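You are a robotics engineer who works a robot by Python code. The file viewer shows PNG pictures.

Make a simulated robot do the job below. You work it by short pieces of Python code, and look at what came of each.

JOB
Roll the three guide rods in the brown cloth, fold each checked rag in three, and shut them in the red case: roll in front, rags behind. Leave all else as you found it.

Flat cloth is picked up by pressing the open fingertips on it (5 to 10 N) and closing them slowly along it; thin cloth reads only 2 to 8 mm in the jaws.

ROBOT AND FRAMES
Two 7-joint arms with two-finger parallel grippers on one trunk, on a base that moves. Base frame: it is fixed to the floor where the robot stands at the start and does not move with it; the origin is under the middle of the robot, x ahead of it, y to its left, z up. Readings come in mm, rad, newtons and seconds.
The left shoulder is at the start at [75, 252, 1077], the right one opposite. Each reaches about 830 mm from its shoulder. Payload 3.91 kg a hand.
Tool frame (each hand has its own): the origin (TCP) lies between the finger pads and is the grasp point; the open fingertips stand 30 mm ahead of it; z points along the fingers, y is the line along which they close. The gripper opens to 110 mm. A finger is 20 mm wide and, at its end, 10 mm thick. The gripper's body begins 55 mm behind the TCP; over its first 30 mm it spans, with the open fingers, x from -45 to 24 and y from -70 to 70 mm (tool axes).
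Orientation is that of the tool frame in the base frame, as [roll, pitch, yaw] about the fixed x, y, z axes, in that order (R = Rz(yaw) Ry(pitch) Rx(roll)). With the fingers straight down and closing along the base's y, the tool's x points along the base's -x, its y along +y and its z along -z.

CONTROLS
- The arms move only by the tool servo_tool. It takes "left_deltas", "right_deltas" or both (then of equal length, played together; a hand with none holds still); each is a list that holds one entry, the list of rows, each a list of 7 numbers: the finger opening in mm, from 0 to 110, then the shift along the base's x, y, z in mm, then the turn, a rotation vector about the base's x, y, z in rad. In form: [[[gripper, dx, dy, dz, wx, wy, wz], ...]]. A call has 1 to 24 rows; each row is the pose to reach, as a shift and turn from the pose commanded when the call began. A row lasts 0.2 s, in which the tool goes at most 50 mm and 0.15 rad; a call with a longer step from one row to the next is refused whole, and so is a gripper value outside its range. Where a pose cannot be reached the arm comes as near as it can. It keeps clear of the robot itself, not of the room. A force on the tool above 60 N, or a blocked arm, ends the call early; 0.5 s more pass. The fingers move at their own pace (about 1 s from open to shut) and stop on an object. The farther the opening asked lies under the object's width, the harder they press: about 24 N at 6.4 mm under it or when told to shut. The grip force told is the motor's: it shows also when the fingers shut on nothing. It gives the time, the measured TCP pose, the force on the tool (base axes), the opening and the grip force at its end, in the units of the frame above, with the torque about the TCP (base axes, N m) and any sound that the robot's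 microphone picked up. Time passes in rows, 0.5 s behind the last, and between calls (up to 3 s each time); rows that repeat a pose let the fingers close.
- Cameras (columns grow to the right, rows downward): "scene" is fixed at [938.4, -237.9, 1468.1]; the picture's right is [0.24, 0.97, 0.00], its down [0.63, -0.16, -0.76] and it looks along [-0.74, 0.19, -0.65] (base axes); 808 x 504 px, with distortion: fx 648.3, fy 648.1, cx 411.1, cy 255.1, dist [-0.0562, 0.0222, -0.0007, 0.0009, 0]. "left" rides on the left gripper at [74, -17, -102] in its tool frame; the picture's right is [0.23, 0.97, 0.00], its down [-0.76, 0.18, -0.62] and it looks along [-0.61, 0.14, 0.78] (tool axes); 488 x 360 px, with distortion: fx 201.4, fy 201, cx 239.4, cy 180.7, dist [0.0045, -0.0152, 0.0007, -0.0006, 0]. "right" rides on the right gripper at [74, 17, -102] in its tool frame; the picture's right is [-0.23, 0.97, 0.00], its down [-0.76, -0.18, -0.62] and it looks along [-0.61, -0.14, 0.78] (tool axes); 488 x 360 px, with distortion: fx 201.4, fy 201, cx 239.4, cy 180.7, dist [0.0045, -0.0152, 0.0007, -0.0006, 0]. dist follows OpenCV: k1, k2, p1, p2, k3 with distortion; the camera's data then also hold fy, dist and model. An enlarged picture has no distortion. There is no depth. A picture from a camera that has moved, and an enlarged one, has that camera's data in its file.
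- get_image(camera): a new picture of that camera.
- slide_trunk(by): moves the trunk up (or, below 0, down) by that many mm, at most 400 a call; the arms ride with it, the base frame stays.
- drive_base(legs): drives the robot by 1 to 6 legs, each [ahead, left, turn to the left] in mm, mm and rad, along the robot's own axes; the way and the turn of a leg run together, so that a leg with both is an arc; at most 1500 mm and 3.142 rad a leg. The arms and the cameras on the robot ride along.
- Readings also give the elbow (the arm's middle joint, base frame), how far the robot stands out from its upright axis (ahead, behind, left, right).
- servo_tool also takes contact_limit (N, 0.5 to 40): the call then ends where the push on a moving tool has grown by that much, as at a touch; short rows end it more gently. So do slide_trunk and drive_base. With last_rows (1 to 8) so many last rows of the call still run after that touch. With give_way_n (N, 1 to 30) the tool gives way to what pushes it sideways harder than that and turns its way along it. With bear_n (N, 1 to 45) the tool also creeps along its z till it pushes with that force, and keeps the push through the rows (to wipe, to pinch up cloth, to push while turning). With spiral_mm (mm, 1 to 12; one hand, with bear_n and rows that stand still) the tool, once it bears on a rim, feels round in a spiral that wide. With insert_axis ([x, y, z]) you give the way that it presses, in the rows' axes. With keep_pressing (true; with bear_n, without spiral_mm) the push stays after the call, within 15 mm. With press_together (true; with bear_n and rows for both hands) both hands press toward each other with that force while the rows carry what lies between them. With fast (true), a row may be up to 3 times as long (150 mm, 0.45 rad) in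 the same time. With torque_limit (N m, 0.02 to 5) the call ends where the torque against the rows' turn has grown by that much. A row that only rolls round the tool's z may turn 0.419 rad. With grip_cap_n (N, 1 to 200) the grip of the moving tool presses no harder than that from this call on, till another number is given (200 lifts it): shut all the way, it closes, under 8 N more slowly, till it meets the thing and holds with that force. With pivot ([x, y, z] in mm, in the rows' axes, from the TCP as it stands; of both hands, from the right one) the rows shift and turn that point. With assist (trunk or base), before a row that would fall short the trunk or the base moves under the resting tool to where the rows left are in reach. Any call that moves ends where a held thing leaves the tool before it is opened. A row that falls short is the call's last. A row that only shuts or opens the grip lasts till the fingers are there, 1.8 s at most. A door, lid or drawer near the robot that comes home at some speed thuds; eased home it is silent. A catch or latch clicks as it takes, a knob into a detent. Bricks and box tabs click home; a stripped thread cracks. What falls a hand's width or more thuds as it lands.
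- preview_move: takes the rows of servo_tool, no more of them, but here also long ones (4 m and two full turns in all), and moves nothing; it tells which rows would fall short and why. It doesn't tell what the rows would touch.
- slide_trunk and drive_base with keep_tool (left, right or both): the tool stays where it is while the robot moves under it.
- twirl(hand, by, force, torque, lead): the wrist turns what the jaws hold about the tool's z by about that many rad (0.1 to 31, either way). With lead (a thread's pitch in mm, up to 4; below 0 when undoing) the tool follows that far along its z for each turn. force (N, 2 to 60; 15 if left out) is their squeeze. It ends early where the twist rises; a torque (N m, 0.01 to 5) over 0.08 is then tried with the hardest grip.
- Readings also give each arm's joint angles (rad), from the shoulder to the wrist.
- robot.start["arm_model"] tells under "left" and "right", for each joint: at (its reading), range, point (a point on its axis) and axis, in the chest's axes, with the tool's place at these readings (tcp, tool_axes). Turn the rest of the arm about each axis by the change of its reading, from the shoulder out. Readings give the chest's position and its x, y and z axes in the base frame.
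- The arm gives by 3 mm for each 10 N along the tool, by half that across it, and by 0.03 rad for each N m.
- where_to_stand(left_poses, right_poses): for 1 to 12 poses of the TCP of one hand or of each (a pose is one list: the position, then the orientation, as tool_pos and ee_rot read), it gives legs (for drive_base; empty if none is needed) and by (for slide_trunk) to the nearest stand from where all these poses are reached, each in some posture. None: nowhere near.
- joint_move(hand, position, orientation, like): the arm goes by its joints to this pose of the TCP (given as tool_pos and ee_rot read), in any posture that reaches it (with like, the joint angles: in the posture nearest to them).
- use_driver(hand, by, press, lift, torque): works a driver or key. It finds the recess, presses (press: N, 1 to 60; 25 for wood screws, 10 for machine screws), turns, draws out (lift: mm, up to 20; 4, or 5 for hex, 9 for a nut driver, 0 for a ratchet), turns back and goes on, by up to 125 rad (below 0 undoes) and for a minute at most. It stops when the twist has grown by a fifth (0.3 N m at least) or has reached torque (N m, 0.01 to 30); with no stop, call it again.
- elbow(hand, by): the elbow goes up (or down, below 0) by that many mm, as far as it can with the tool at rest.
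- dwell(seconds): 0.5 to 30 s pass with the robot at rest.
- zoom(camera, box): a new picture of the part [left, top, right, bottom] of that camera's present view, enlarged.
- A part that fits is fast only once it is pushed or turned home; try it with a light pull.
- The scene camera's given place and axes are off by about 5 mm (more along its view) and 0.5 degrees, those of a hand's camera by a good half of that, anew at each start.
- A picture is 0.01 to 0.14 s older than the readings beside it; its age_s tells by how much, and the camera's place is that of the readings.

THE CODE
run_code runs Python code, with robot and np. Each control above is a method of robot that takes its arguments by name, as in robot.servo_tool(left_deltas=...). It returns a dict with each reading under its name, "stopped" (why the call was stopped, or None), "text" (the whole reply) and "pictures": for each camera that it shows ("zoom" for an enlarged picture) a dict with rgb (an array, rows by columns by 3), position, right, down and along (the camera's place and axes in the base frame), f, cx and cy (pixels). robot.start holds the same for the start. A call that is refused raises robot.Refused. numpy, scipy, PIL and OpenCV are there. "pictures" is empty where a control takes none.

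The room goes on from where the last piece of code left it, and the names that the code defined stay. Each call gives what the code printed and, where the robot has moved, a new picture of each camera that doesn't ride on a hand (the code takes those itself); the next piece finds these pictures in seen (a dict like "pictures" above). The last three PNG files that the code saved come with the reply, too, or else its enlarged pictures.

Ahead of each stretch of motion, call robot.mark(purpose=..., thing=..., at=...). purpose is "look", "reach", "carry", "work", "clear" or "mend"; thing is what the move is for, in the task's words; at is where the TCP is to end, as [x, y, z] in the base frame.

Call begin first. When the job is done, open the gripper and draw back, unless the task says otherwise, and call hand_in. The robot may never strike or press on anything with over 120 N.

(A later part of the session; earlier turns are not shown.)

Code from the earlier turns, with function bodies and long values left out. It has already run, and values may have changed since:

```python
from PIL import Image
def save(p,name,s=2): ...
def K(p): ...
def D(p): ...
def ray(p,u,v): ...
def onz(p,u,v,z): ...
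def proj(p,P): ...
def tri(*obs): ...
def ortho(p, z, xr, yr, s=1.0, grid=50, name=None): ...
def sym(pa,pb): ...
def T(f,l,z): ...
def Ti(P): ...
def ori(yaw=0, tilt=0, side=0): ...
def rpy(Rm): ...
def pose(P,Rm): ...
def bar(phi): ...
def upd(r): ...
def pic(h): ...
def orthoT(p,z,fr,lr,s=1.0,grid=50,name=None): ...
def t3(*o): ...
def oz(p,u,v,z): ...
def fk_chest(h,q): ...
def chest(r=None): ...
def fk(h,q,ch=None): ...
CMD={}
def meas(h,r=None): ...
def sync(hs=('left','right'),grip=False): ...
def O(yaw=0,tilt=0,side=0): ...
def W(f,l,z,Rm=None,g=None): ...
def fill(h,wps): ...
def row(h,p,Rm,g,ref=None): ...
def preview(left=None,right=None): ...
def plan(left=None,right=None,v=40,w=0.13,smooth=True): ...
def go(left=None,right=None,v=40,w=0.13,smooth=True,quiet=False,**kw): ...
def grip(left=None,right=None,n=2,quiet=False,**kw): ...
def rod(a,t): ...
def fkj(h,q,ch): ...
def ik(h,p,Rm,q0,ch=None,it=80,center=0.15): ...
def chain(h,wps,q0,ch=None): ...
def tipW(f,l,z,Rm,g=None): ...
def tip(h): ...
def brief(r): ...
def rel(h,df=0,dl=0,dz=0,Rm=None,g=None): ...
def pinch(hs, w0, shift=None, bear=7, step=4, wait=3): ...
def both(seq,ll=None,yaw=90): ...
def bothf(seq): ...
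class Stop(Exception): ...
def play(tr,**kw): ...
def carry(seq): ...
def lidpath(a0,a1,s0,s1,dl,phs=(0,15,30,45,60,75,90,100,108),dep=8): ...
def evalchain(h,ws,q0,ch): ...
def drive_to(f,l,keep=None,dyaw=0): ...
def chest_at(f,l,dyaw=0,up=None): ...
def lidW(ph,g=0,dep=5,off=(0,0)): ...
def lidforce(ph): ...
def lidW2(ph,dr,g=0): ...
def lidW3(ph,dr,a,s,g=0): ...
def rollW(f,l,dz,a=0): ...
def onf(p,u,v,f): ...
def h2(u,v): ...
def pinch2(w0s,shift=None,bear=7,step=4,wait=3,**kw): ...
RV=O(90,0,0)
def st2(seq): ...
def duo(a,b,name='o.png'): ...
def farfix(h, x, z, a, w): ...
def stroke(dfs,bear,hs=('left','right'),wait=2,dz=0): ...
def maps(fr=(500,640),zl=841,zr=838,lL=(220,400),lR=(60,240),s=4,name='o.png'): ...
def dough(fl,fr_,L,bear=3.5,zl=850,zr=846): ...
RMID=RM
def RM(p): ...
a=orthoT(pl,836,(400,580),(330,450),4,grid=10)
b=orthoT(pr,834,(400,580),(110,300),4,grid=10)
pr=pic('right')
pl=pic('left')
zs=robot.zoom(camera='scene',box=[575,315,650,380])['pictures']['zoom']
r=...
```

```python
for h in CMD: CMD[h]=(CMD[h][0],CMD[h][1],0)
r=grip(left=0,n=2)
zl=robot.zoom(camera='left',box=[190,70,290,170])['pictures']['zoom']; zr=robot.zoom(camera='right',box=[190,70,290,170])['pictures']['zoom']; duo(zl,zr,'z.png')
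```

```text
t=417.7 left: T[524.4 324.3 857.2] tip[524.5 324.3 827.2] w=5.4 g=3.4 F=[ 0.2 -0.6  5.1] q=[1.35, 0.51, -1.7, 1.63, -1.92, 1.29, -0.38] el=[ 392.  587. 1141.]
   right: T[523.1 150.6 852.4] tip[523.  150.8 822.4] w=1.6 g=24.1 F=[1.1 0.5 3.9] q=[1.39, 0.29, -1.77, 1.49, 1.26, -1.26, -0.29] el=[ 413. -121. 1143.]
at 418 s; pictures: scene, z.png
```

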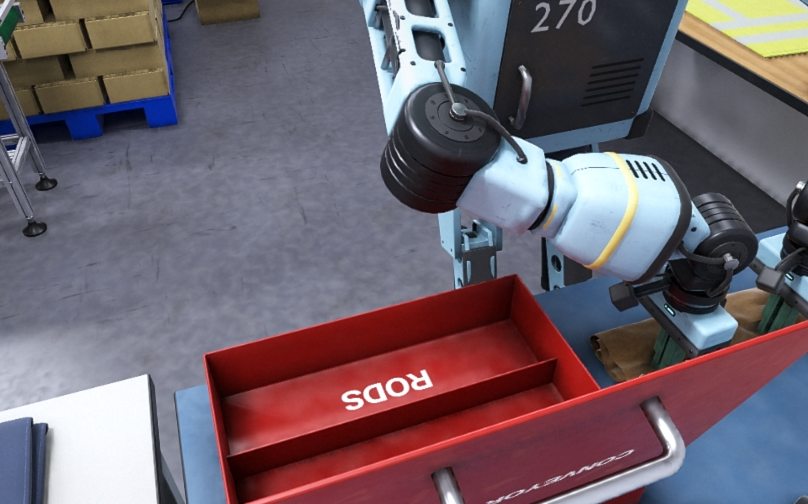

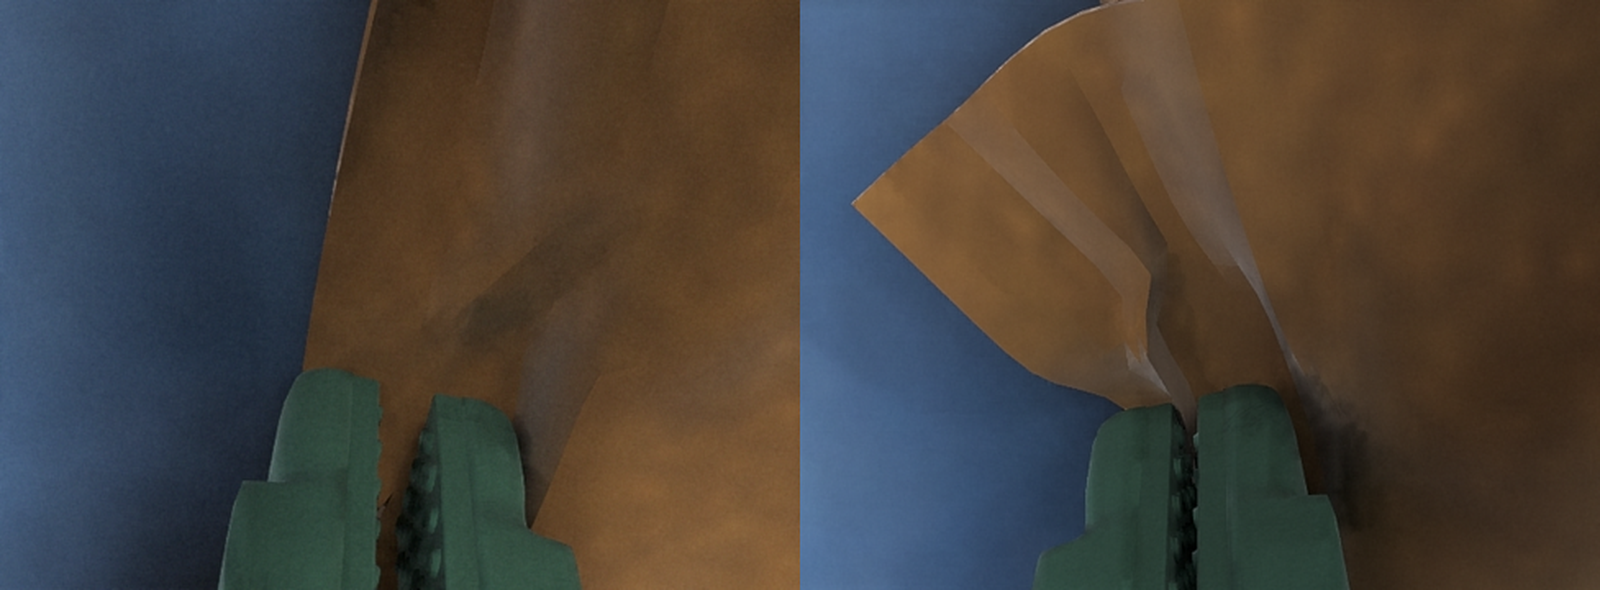

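```python
RP=O(90,-2.5,0)
r=go(left=[tipW(526,322,836,RV,22),tipW(532,318,836,RP,20),tipW(532,318,829,RP,20)],v=[6,6,5],quiet=True)
r=pinch2({'left':20},{'left':(-0.3,0,0)},bear=7,step=3)
zl=robot.zoom(camera='left',box=[190,70,290,170])['pictures']['zoom']; save(zl,'z.png',1)
```

```text
t=421.6 left: T[527.9 317.9 856.5] tip[526.6 318.  826.5] w=1.9 g=24.0 F=[ 0.3 -0.   6.8] q=[1.35, 0.48, -1.68, 1.57, -1.87, 1.31, -0.41] el=[ 395.  575. 1139.]
   right: T[522.7 150.5 852.4] tip[522.7 150.8 822.4] w=1.6 g=23.5 F=[0.6 0.2 3.7] q=[1.39, 0.29, -1.77, 1.49, 1.26, -1.26, -0.29] el=[ 413. -121. 1143.]
at 422 s; pictures: scene, z.png
```

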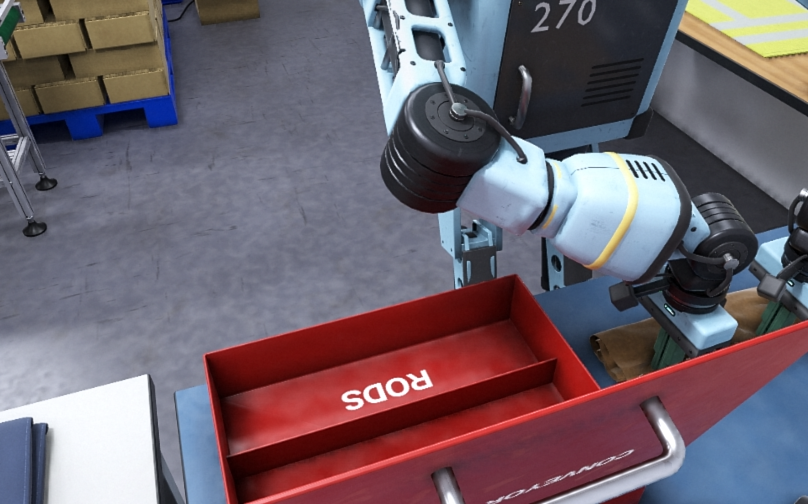

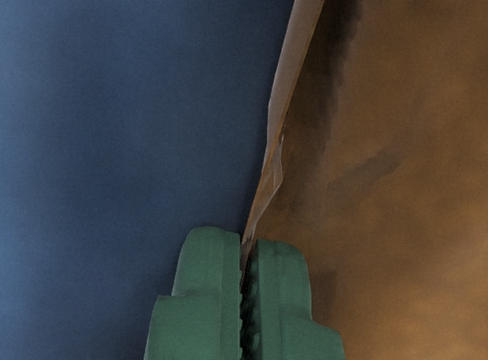

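```python
robot.mark(purpose='mend',thing='free end of the brown cloth roll',at=T(420,150,935).tolist())
LL={'left':318,'right':151}
for h in CMD: CMD[h]=(CMD[h][0],CMD[h][1],0)
r=go(**both([(517,25,0,0),(480,60,2,0),(420,80,6,0)]),v=[10,16,18])
pr=pic('right'); pl=pic('left'); maps(fr=(400,560),zl=842,zr=839,lL=(220,400),lR=(60,240),s=4)
zs=robot.zoom(camera='scene',box=[575,270,808,390])['pictures']['zoom']; save(zs,'z1.png',2)
```

```text
t=424.2 left: T[417.  318.7 933.3] tip[420.1 318.7 903.5] w=1.9 g=24.0 F=[-0.9 -0.3  0.9] q=[1.41, 0.64, -1.69, 2.2, -2.06, 1.48, 0.04] el=[ 379.  624. 1163.]
   right: T[416.4 150.4 931.6] tip[419.5 150.3 901.8] w=1.6 g=23.8 F=[ 0.3  1.  -0.3] q=[1.49, 0.39, -1.77, 2.07, 1.13, -1.45, 0.17] el=[ 414. -152. 1174.]
at 425 s; pictures: scene, o.png, z1.png
```

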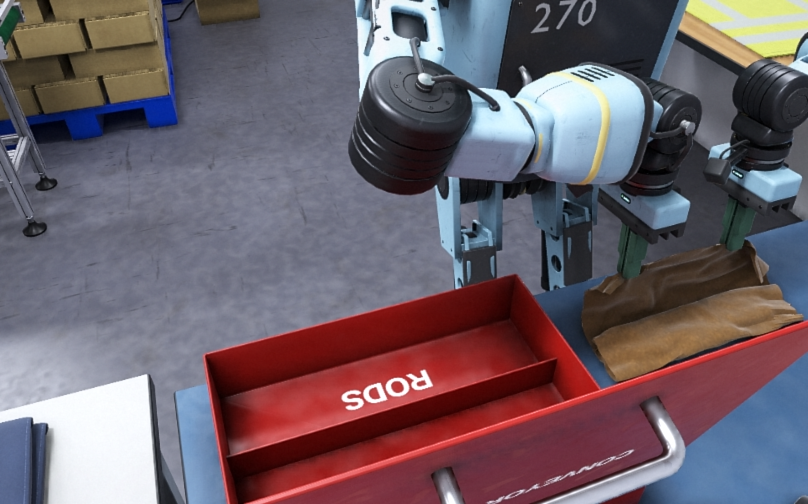

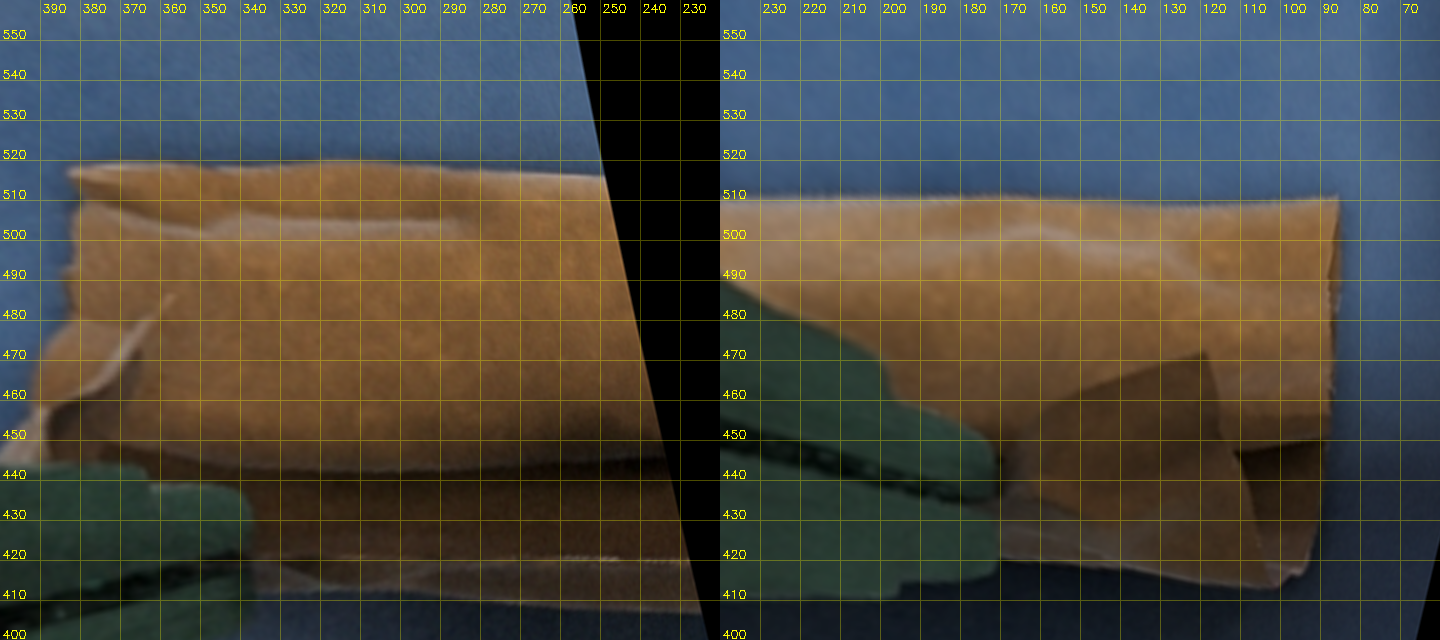

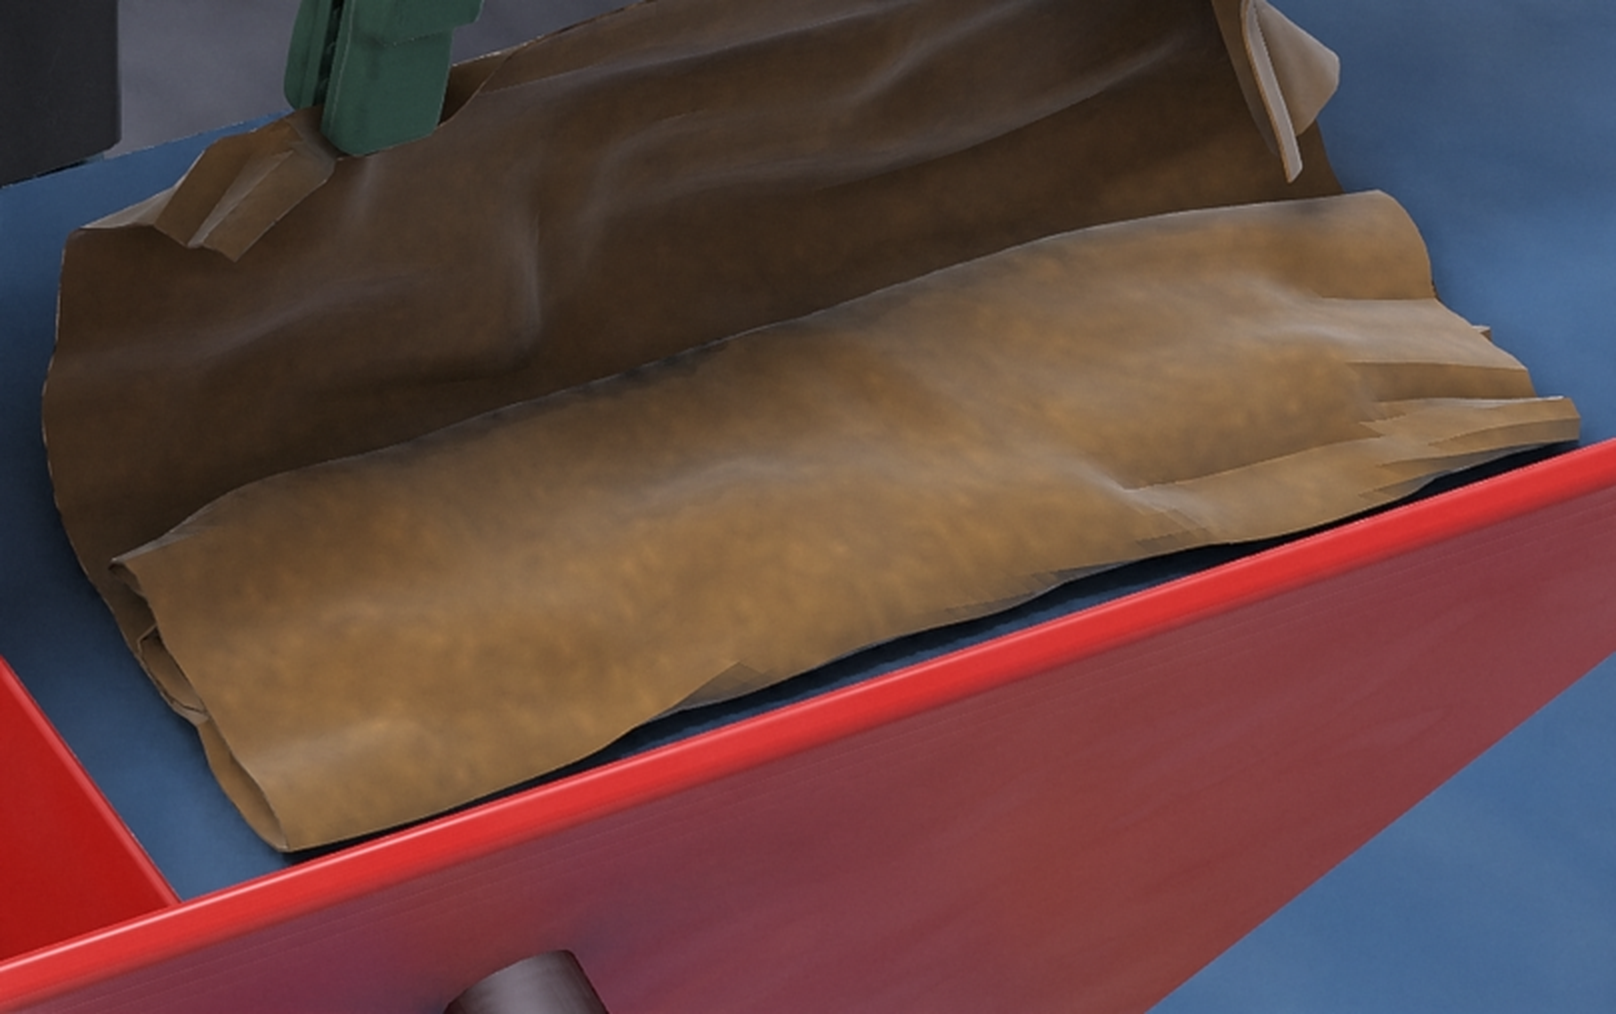

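```python
zl=robot.zoom(camera='left',box=[150,0,290,140])['pictures']['zoom']; zr=robot.zoom(camera='right',box=[160,40,300,170])['pictures']['zoom']
im=np.hstack([zl['rgb'],zr['rgb']]).astype(float)/255
Image.fromarray((255*im**0.55).astype(np.uint8)).resize((1600,590),Image.LANCZOS).save('z.png')
```

```text
at 426 s; pictures: z.png
```

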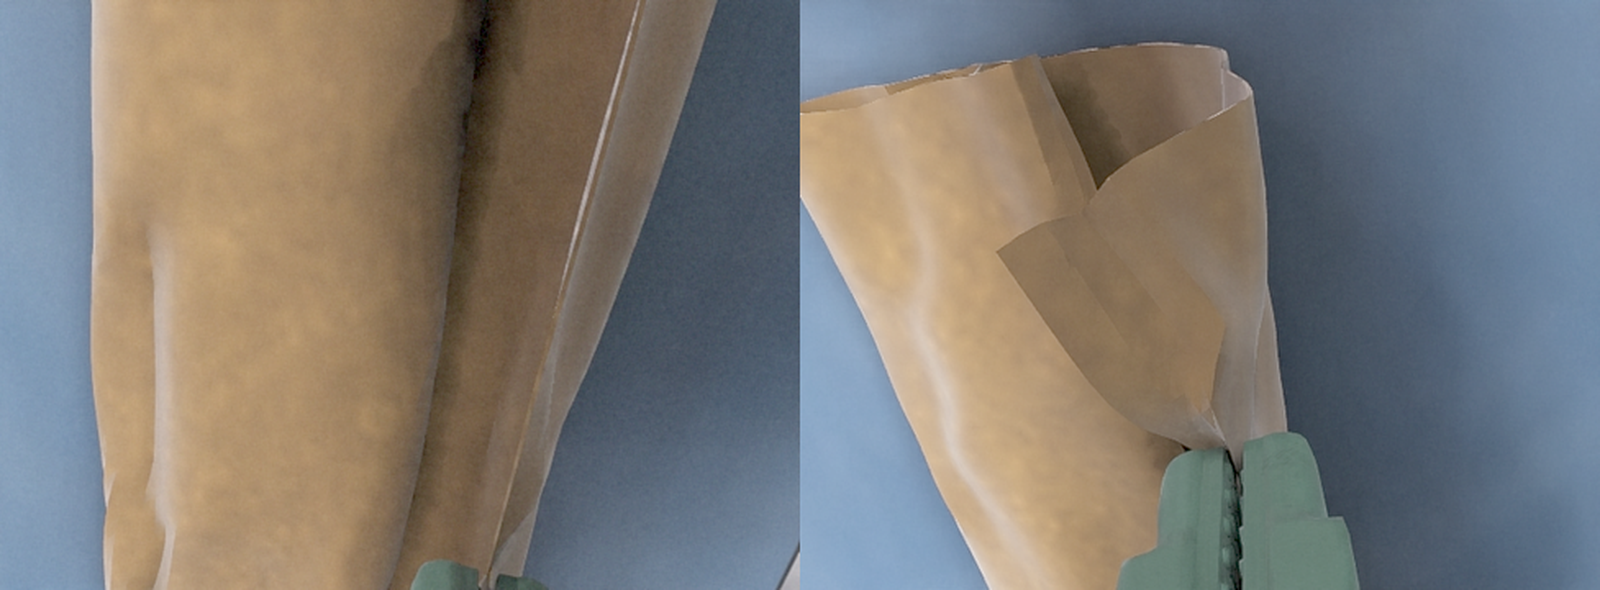

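```python
robot.mark(purpose='work',thing='brown cloth roll',at=T(520,151,862).tolist())
r=go(**bothf([(470,468,62,3,0),(508,505,34,0,0),(523,520,11,0,0)]),v=[20,18,12],quiet=True)
robot.mark(purpose='reach',thing='brown cloth roll',at=T(475,247,885).tolist())
r=go(left=[tipW(530,318,835,RV,18),tipW(536,319,840,RV,22),tipW(532,335,875,RV,22),tipW(510,420,905,RV,30),tipW(495,470,915,RV,30)],
     right=[tipW(527,151,832,RV,18),tipW(533,151,837,RV,22),tipW(525,165,872,RV,50),tipW(490,225,875,RV,86),tipW(475,247,862,RV,86)],v=[5,6,18,26,18])
pr=pic('right'); orthoT(pr,830,(400,570),(100,330),4,grid=10,name='o.png')
zs=robot.zoom(camera='scene',box=[575,270,808,390])['pictures']['zoom']; save(zs,'z1.png',2)
```

```text
t=430.5 left: T[494.8 470.6 942.4] tip[494.8 470.7 912.4] w=30.0 g=0.1 F=[-0.8  0.1  1. ] q=[1.46, 0.98, -1.62, 1.96, -1.82, 1.38, -0.56] el=[ 312.  710. 1198.]
   right: T[474.3 246.2 889.8] tip[474.4 246.2 859.8] w=86.1 g=0.1 F=[ 0.2 -0.  -0.2] q=[1.42, 0.07, -1.75, 1.52, 1.27, -1.37, -0.07] el=[ 423.  -50. 1151.]
at 430 s; pictures: scene, o.png, z1.png
```

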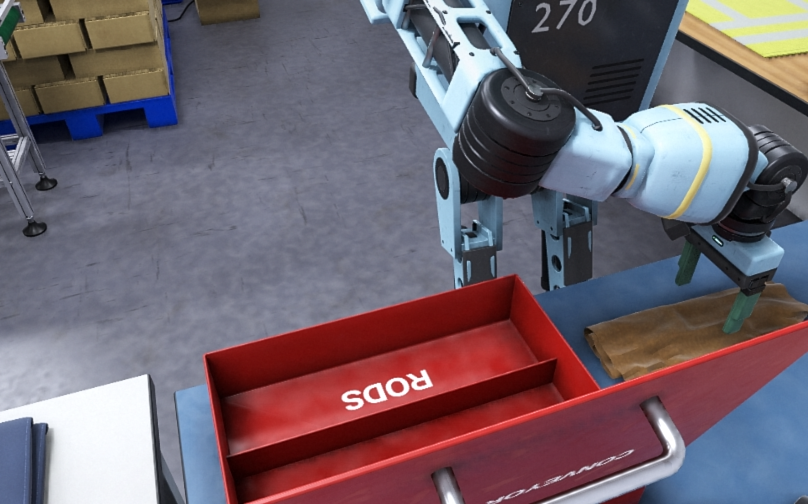

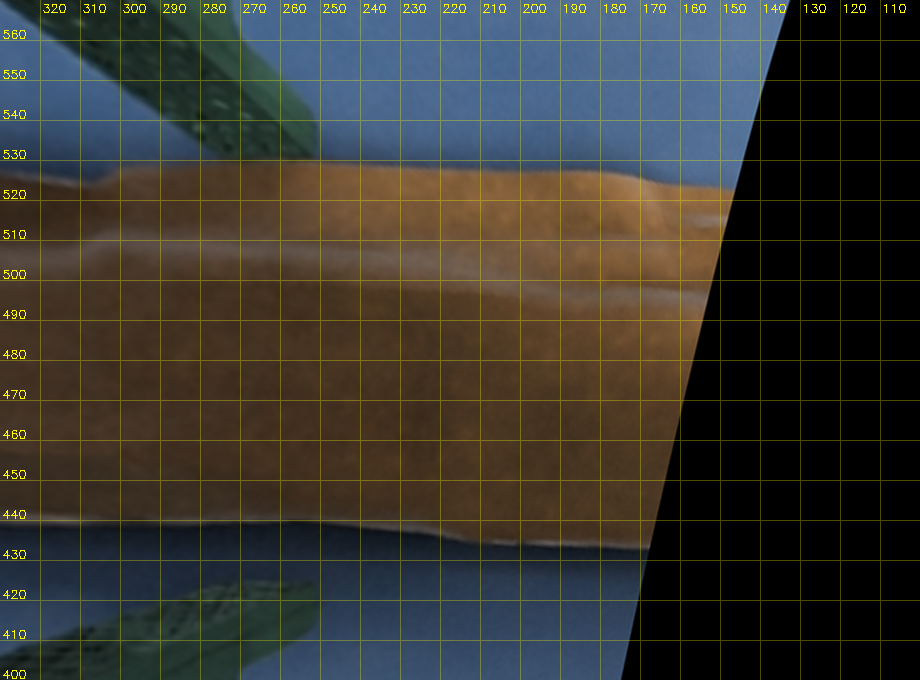

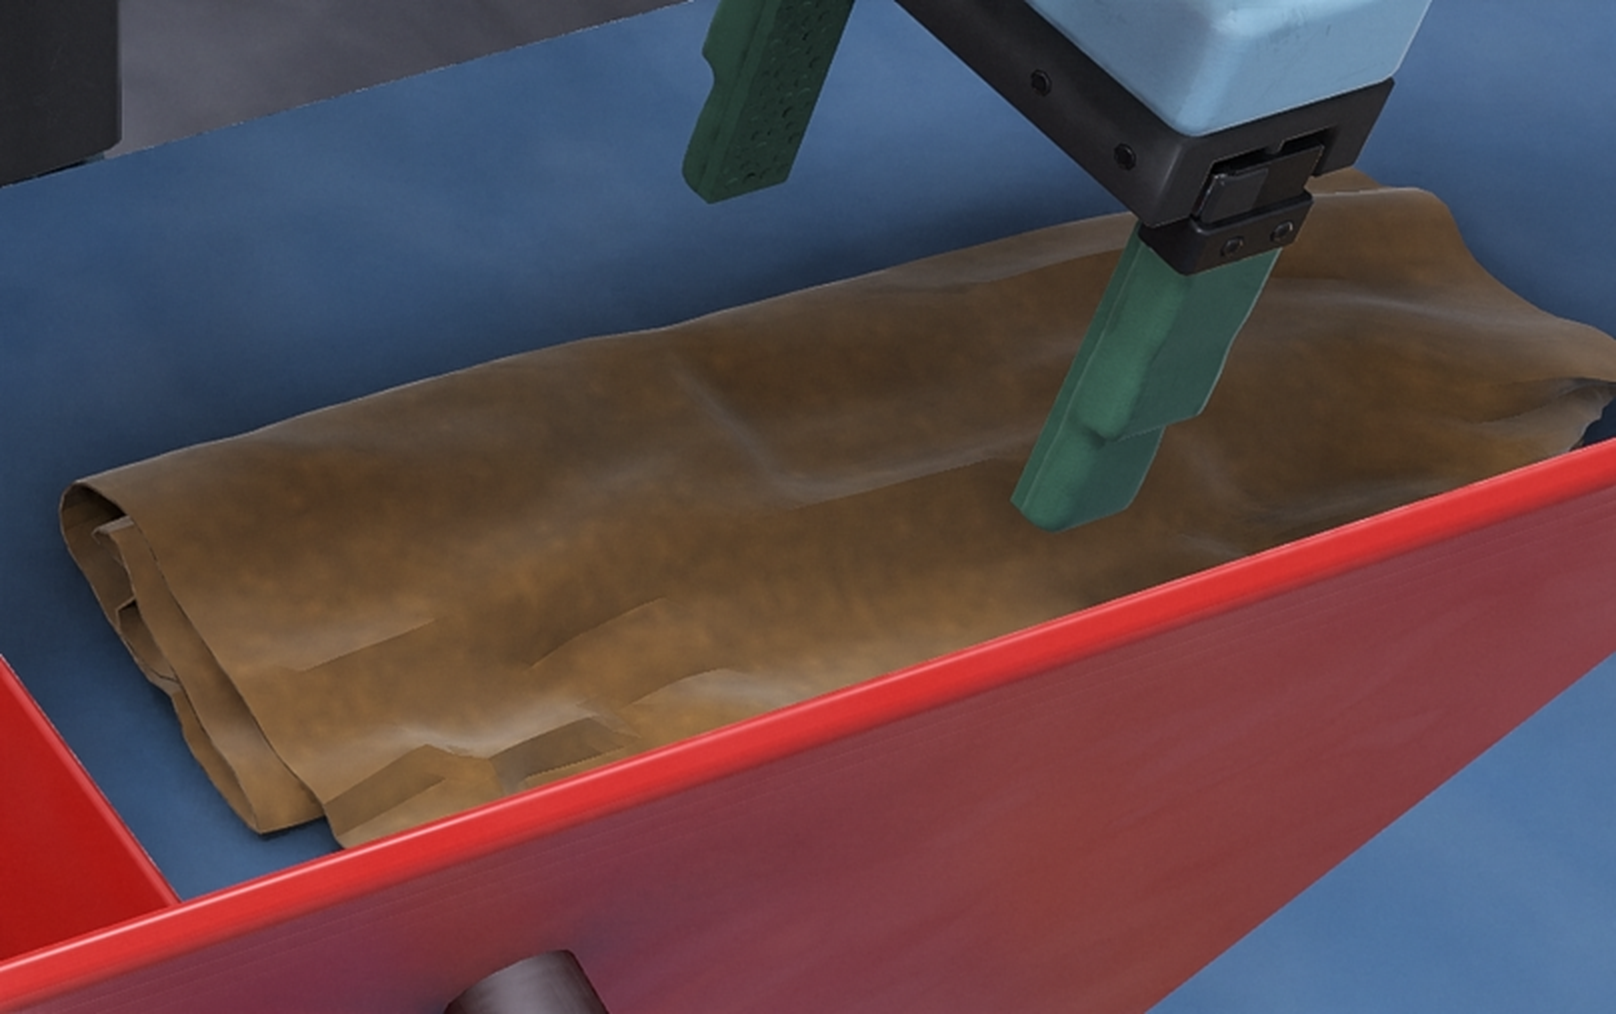

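```python
robot.mark(purpose='reach',thing='brown cloth roll',at=T(467,247,856).tolist())
r=go(right=[tipW(479,247,845,RV,90)],v=10,quiet=True)
r=go(right=[tipW(479,247,826,RV,90)],v=5,contact_limit=4)
if not r['stopped']:
    tr={'right':[tipW(434+4*(90-w)/33+w/2,247,826,RV,w) for w in (85,80,75,70,66,62,57,57)]}
    r=play(tr,grip_cap_n=10); brief(r)
pr=pic('right'); save(robot.zoom(camera='right',box=[140,20,340,210])['pictures']['zoom'],'r.png',2)
zs=robot.zoom(camera='scene',box=[575,270,808,390])['pictures']['zoom']; save(zs,'z1.png',2)
```

```text
t=432.5 left: T[494.9 470.3 942.2] tip[494.9 470.4 912.2] w=30.0 g=0.1 F=[-0.8  0.3  0.8] q=[1.46, 0.98, -1.62, 1.96, -1.82, 1.38, -0.56] el=[ 312.  710. 1198.]
   right: T[477.8 245.8 853.8] tip[477.9 245.7 823.8] w=89.9 g=0.0 F=[ 0.1  0.1 -0.3] q=[1.36, 0.05, -1.78, 1.44, 1.23, -1.31, -0.11] el=[ 416.  -43. 1132.]
t=434.5 left: T[495.  470.5 942. ] tip[495.  470.6 912. ] w=30.0 g=0.1 F=[-0.7  0.3  1. ] q=[1.46, 0.98, -1.62, 1.96, -1.82, 1.38, -0.56] el=[ 312.  710. 1198.]
   right: T[466.1 246.2 853.9] tip[466.2 246.  823.9] w=57.0 g=0.5 F=[ 1.4 -0.   0. ] q=[1.36, 0.06, -1.78, 1.48, 1.22, -1.33, -0.07] el=[ 416.  -45. 1130.]
at 435 s; pictures: scene, r.png, z1.png
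```

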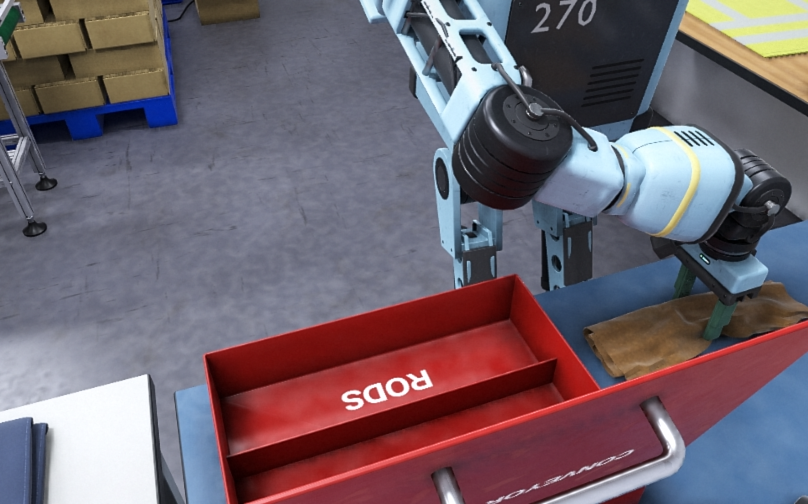

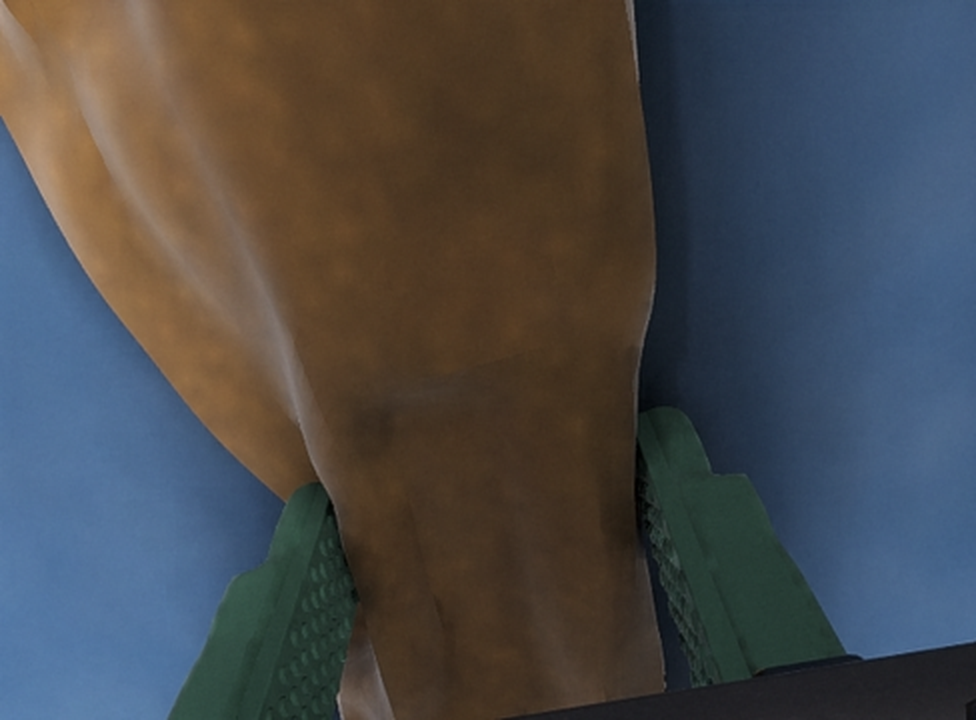

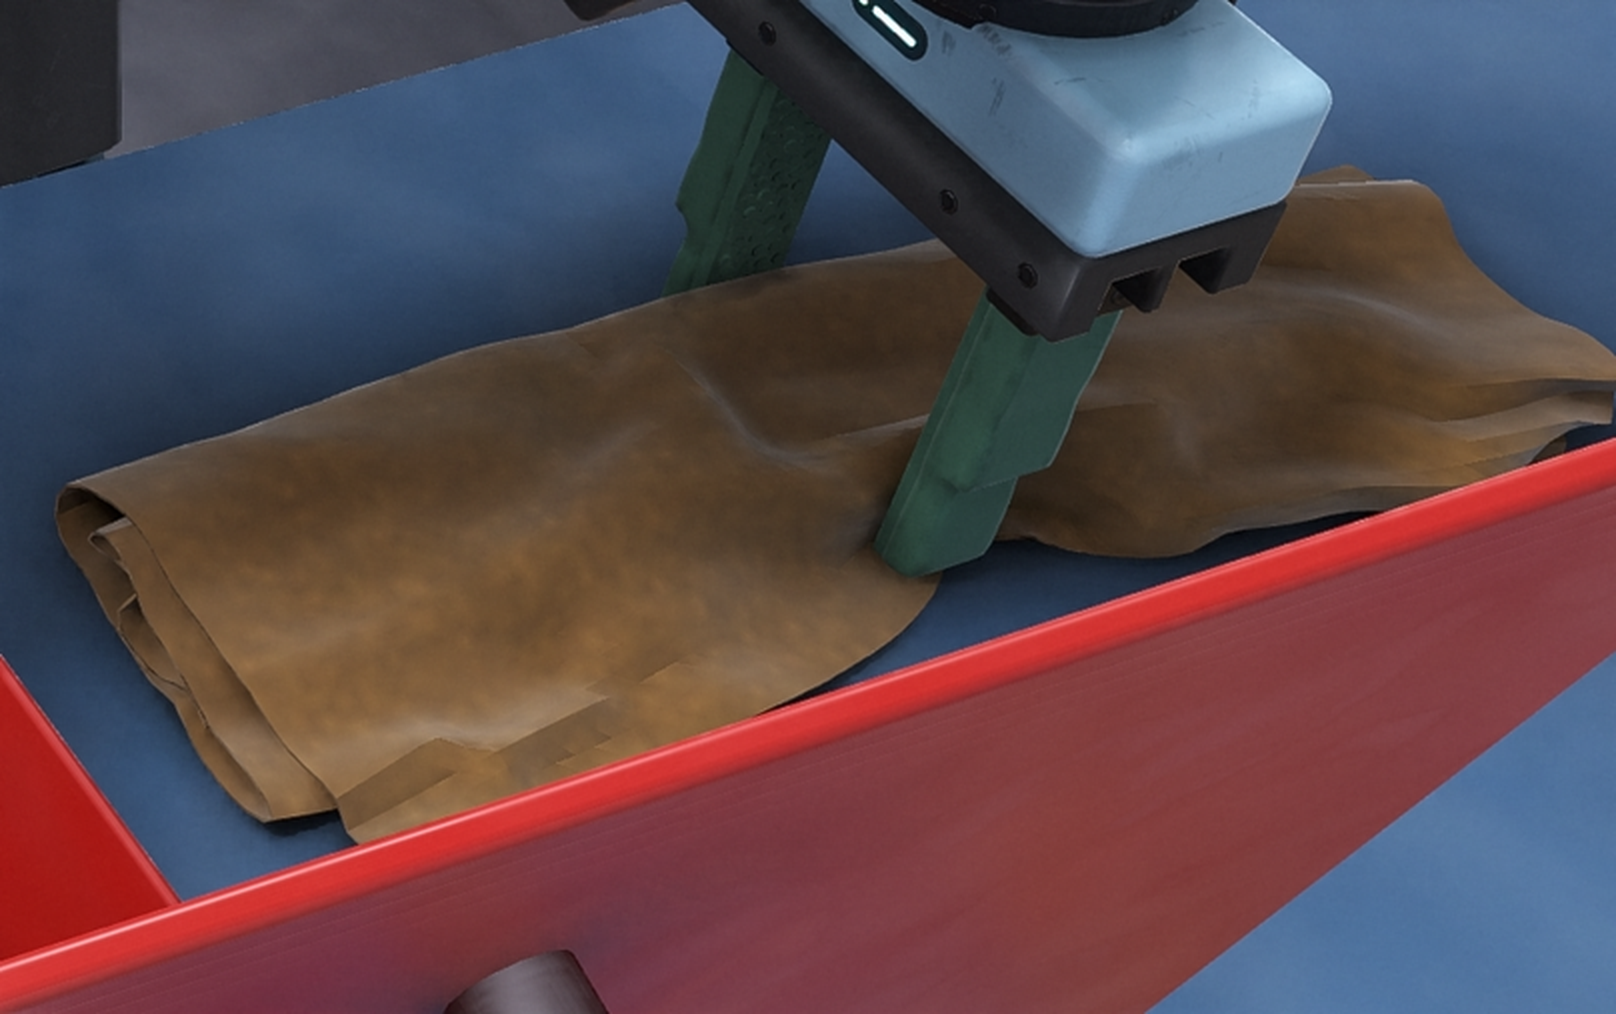

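```python
for w in (53.5,50.4):
    r=play({'right':[tipW(438.5+w/2,247,826,RV,w)]*2}); brief(r)
    if r['right_grasp_force']>3: break
zr=robot.zoom(camera='right',box=[140,20,340,210])['pictures']['zoom']; save(zr,'r.png',2)
zs=robot.zoom(camera='scene',box=[650,275,770,365])['pictures']['zoom']; save(zs,'z1.png',2)
```

```text
t=435.1 left: T[495.  470.3 942.2] tip[495.  470.4 912.2] w=30.0 g=0.1 F=[-0.8  0.4  0.9] q=[1.46, 0.98, -1.62, 1.96, -1.82, 1.38, -0.56] el=[ 312.  710. 1198.]
   right: T[465.5 246.6 854. ] tip[465.7 246.5 824. ] w=53.5 g=1.2 F=[ 1.7 -0.2  0.2] q=[1.36, 0.06, -1.78, 1.48, 1.21, -1.33, -0.07] el=[ 416.  -45. 1130.]
t=435.7 left: T[495.  470.3 942.2] tip[495.  470.4 912.2] w=30.0 g=0.1 F=[-0.8  0.3  0.8] q=[1.46, 0.98, -1.62, 1.96, -1.82, 1.38, -0.56] el=[ 312.  710. 1198.]
   right: T[463.5 246.4 854.2] tip[463.7 246.2 824.2] w=51.0 g=3.6 F=[ 2.2 -0.   0.4] q=[1.36, 0.06, -1.78, 1.49, 1.21, -1.33, -0.06] el=[ 415.  -46. 1130.]
at 436 s; pictures: scene, r.png, z1.png
```

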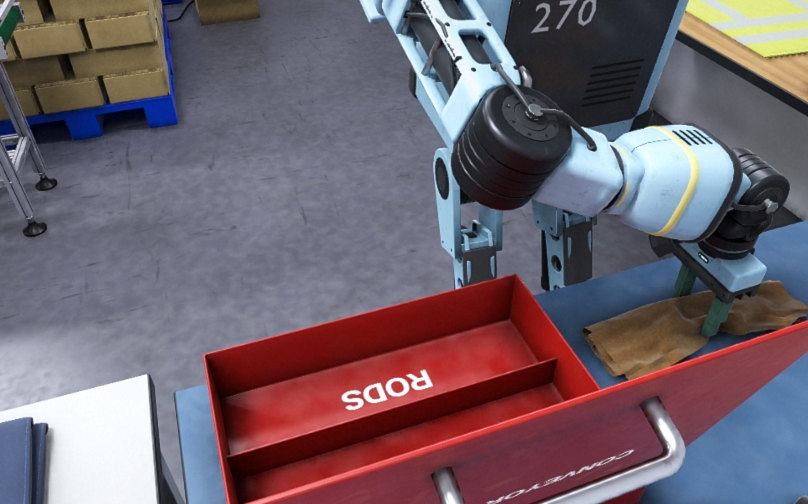

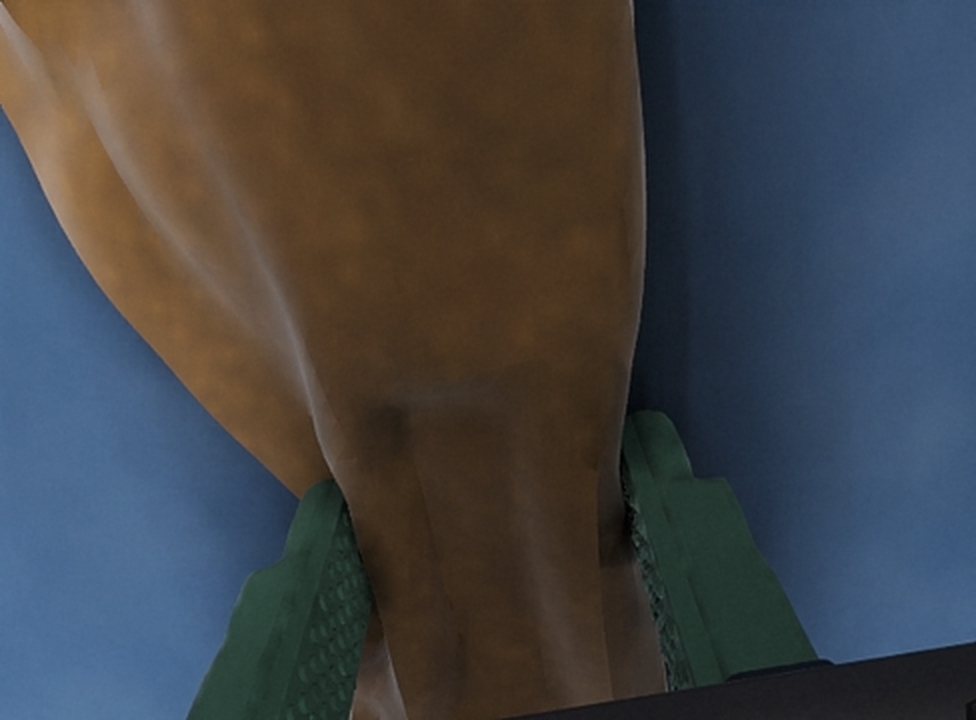

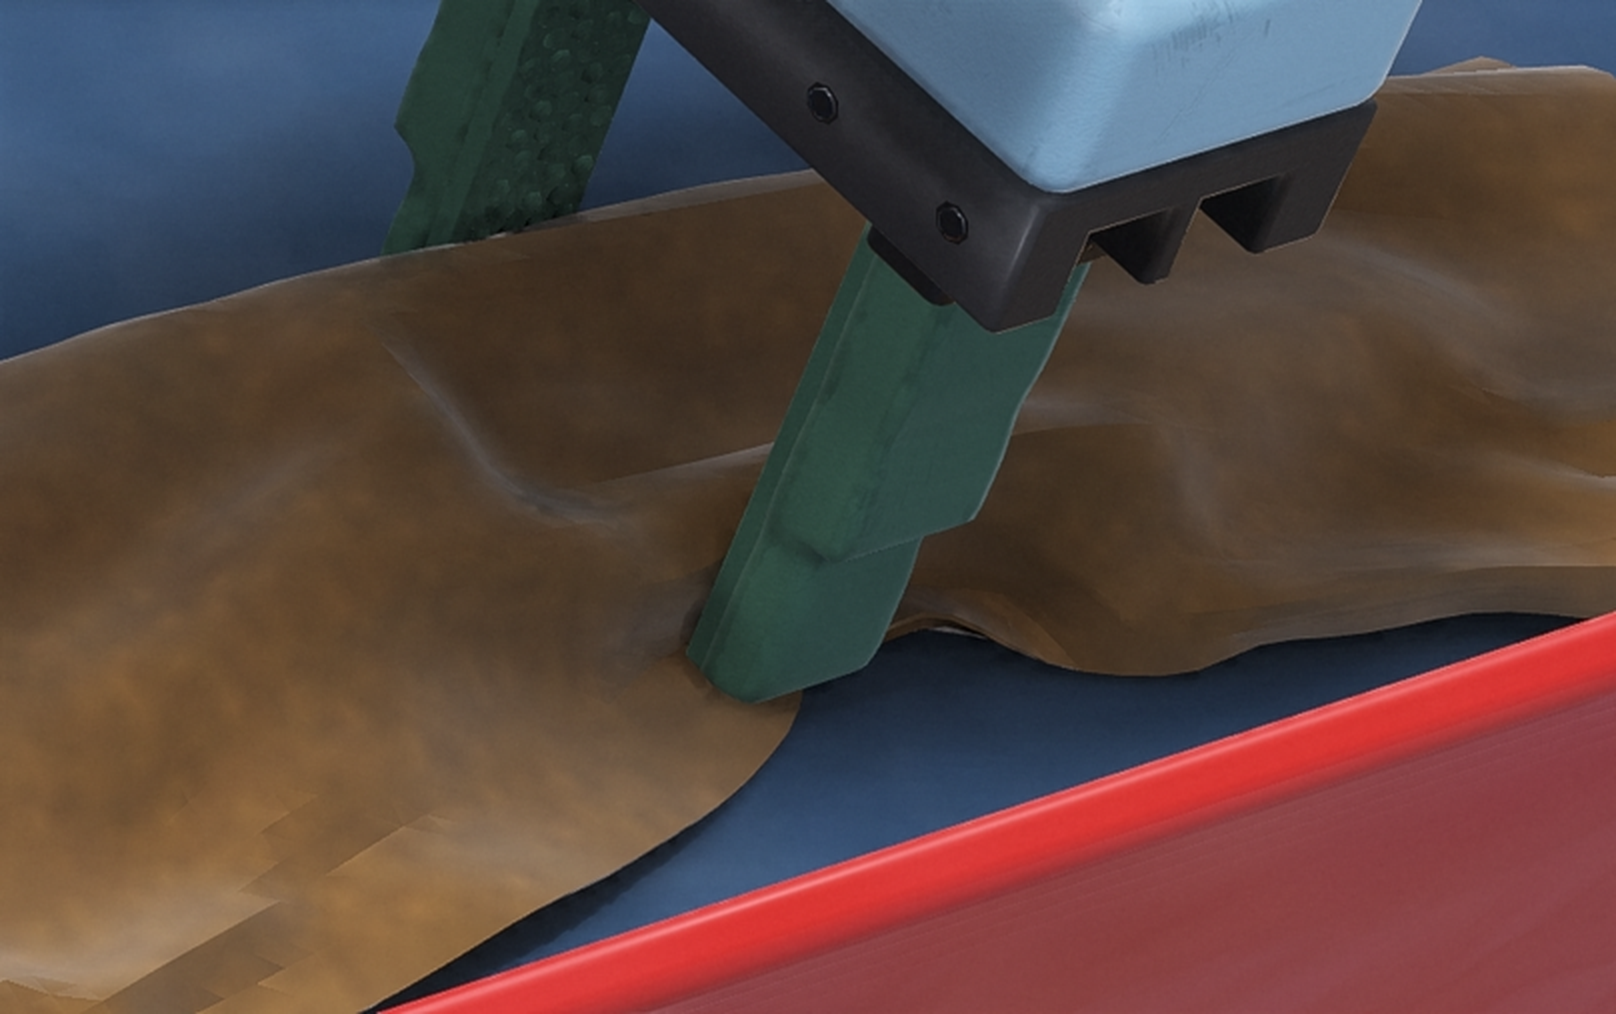

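```python
def linept(ps_,uv,ph,uv1,uv2):
    o,d=ray(ps_,*uv); o2,d1=ray(ph,*uv1); _,d2=ray(ph,*uv2); n=np.cross(d1,d2); t=(o2-o)@n/(d@n); return Ti(o+t*d).round(1)
print('far crease',linept(zs,h2(700,465),zr,h2(412,480),h2(445,610)))
print('near crest',linept(zs,h2(620,220),zr,h2(598,470),h2(603,620)),linept(zs,h2(620,220),zr,h2(520,470),h2(545,620)))
print('S',t3((zs,*h2(560,510)),(zr,*h2(385,425))),t3((zs,*h2(420,385)),(zr,*h2(490,388))))
print('far tip',t3((zs,*h2(688,657)),(zr,*h2(338,480))))
```

```text
far crease [474.  243.2 841.1]
near crest [444.3 251.2 852.8] [453.8 239.3 865.3]
S (array([474.7, 221.7, 841.7]), [0.2, 0.2]) (array([455.4, 216.1, 846.9]), [1.0, 1.0])
far tip (array([490.1, 235.1, 827. ]), [1.2, 1.2])
at 436 s; pictures: none, as the robot has not moved
```

```python
robot.mark(purpose='reach',thing='slack of the brown cloth roll',at=T(445,247,872).tolist())
r=go(right=[tipW(464.5,247,832,RV,54),tipW(464.5,247,843,RV,54)],v=4,quiet=True)
tr={'right':[tipW(438+6*(54-w)/54+w/2,247,843,RV,w) for w in (48,42,36,30,25,20,16,12)]}
r=play(tr); brief(r)
zr=robot.zoom(camera='right',box=[140,20,340,210])['pictures']['zoom']; save(zr,'r.png',2)
zs=robot.zoom(camera='scene',box=[630,265,750,355])['pictures']['zoom']; save(zs,'z1.png',2)
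```

```text
t=439.7 left: T[494.9 470.3 942.2] tip[494.9 470.4 912.2] w=30.0 g=0.1 F=[-0.8  0.3  0.9] q=[1.46, 0.98, -1.62, 1.96, -1.82, 1.38, -0.56] el=[ 312.  710. 1198.]
   right: T[448.1 245.8 871. ] tip[448.2 245.8 841. ] w=14.9 g=0.1 F=[ 0.2  0.2 -0.3] q=[1.39, 0.08, -1.78, 1.58, 1.22, -1.35, 0.0] el=[ 419.  -51. 1139.]
at 440 s; pictures: scene, r.png, z1.png
```

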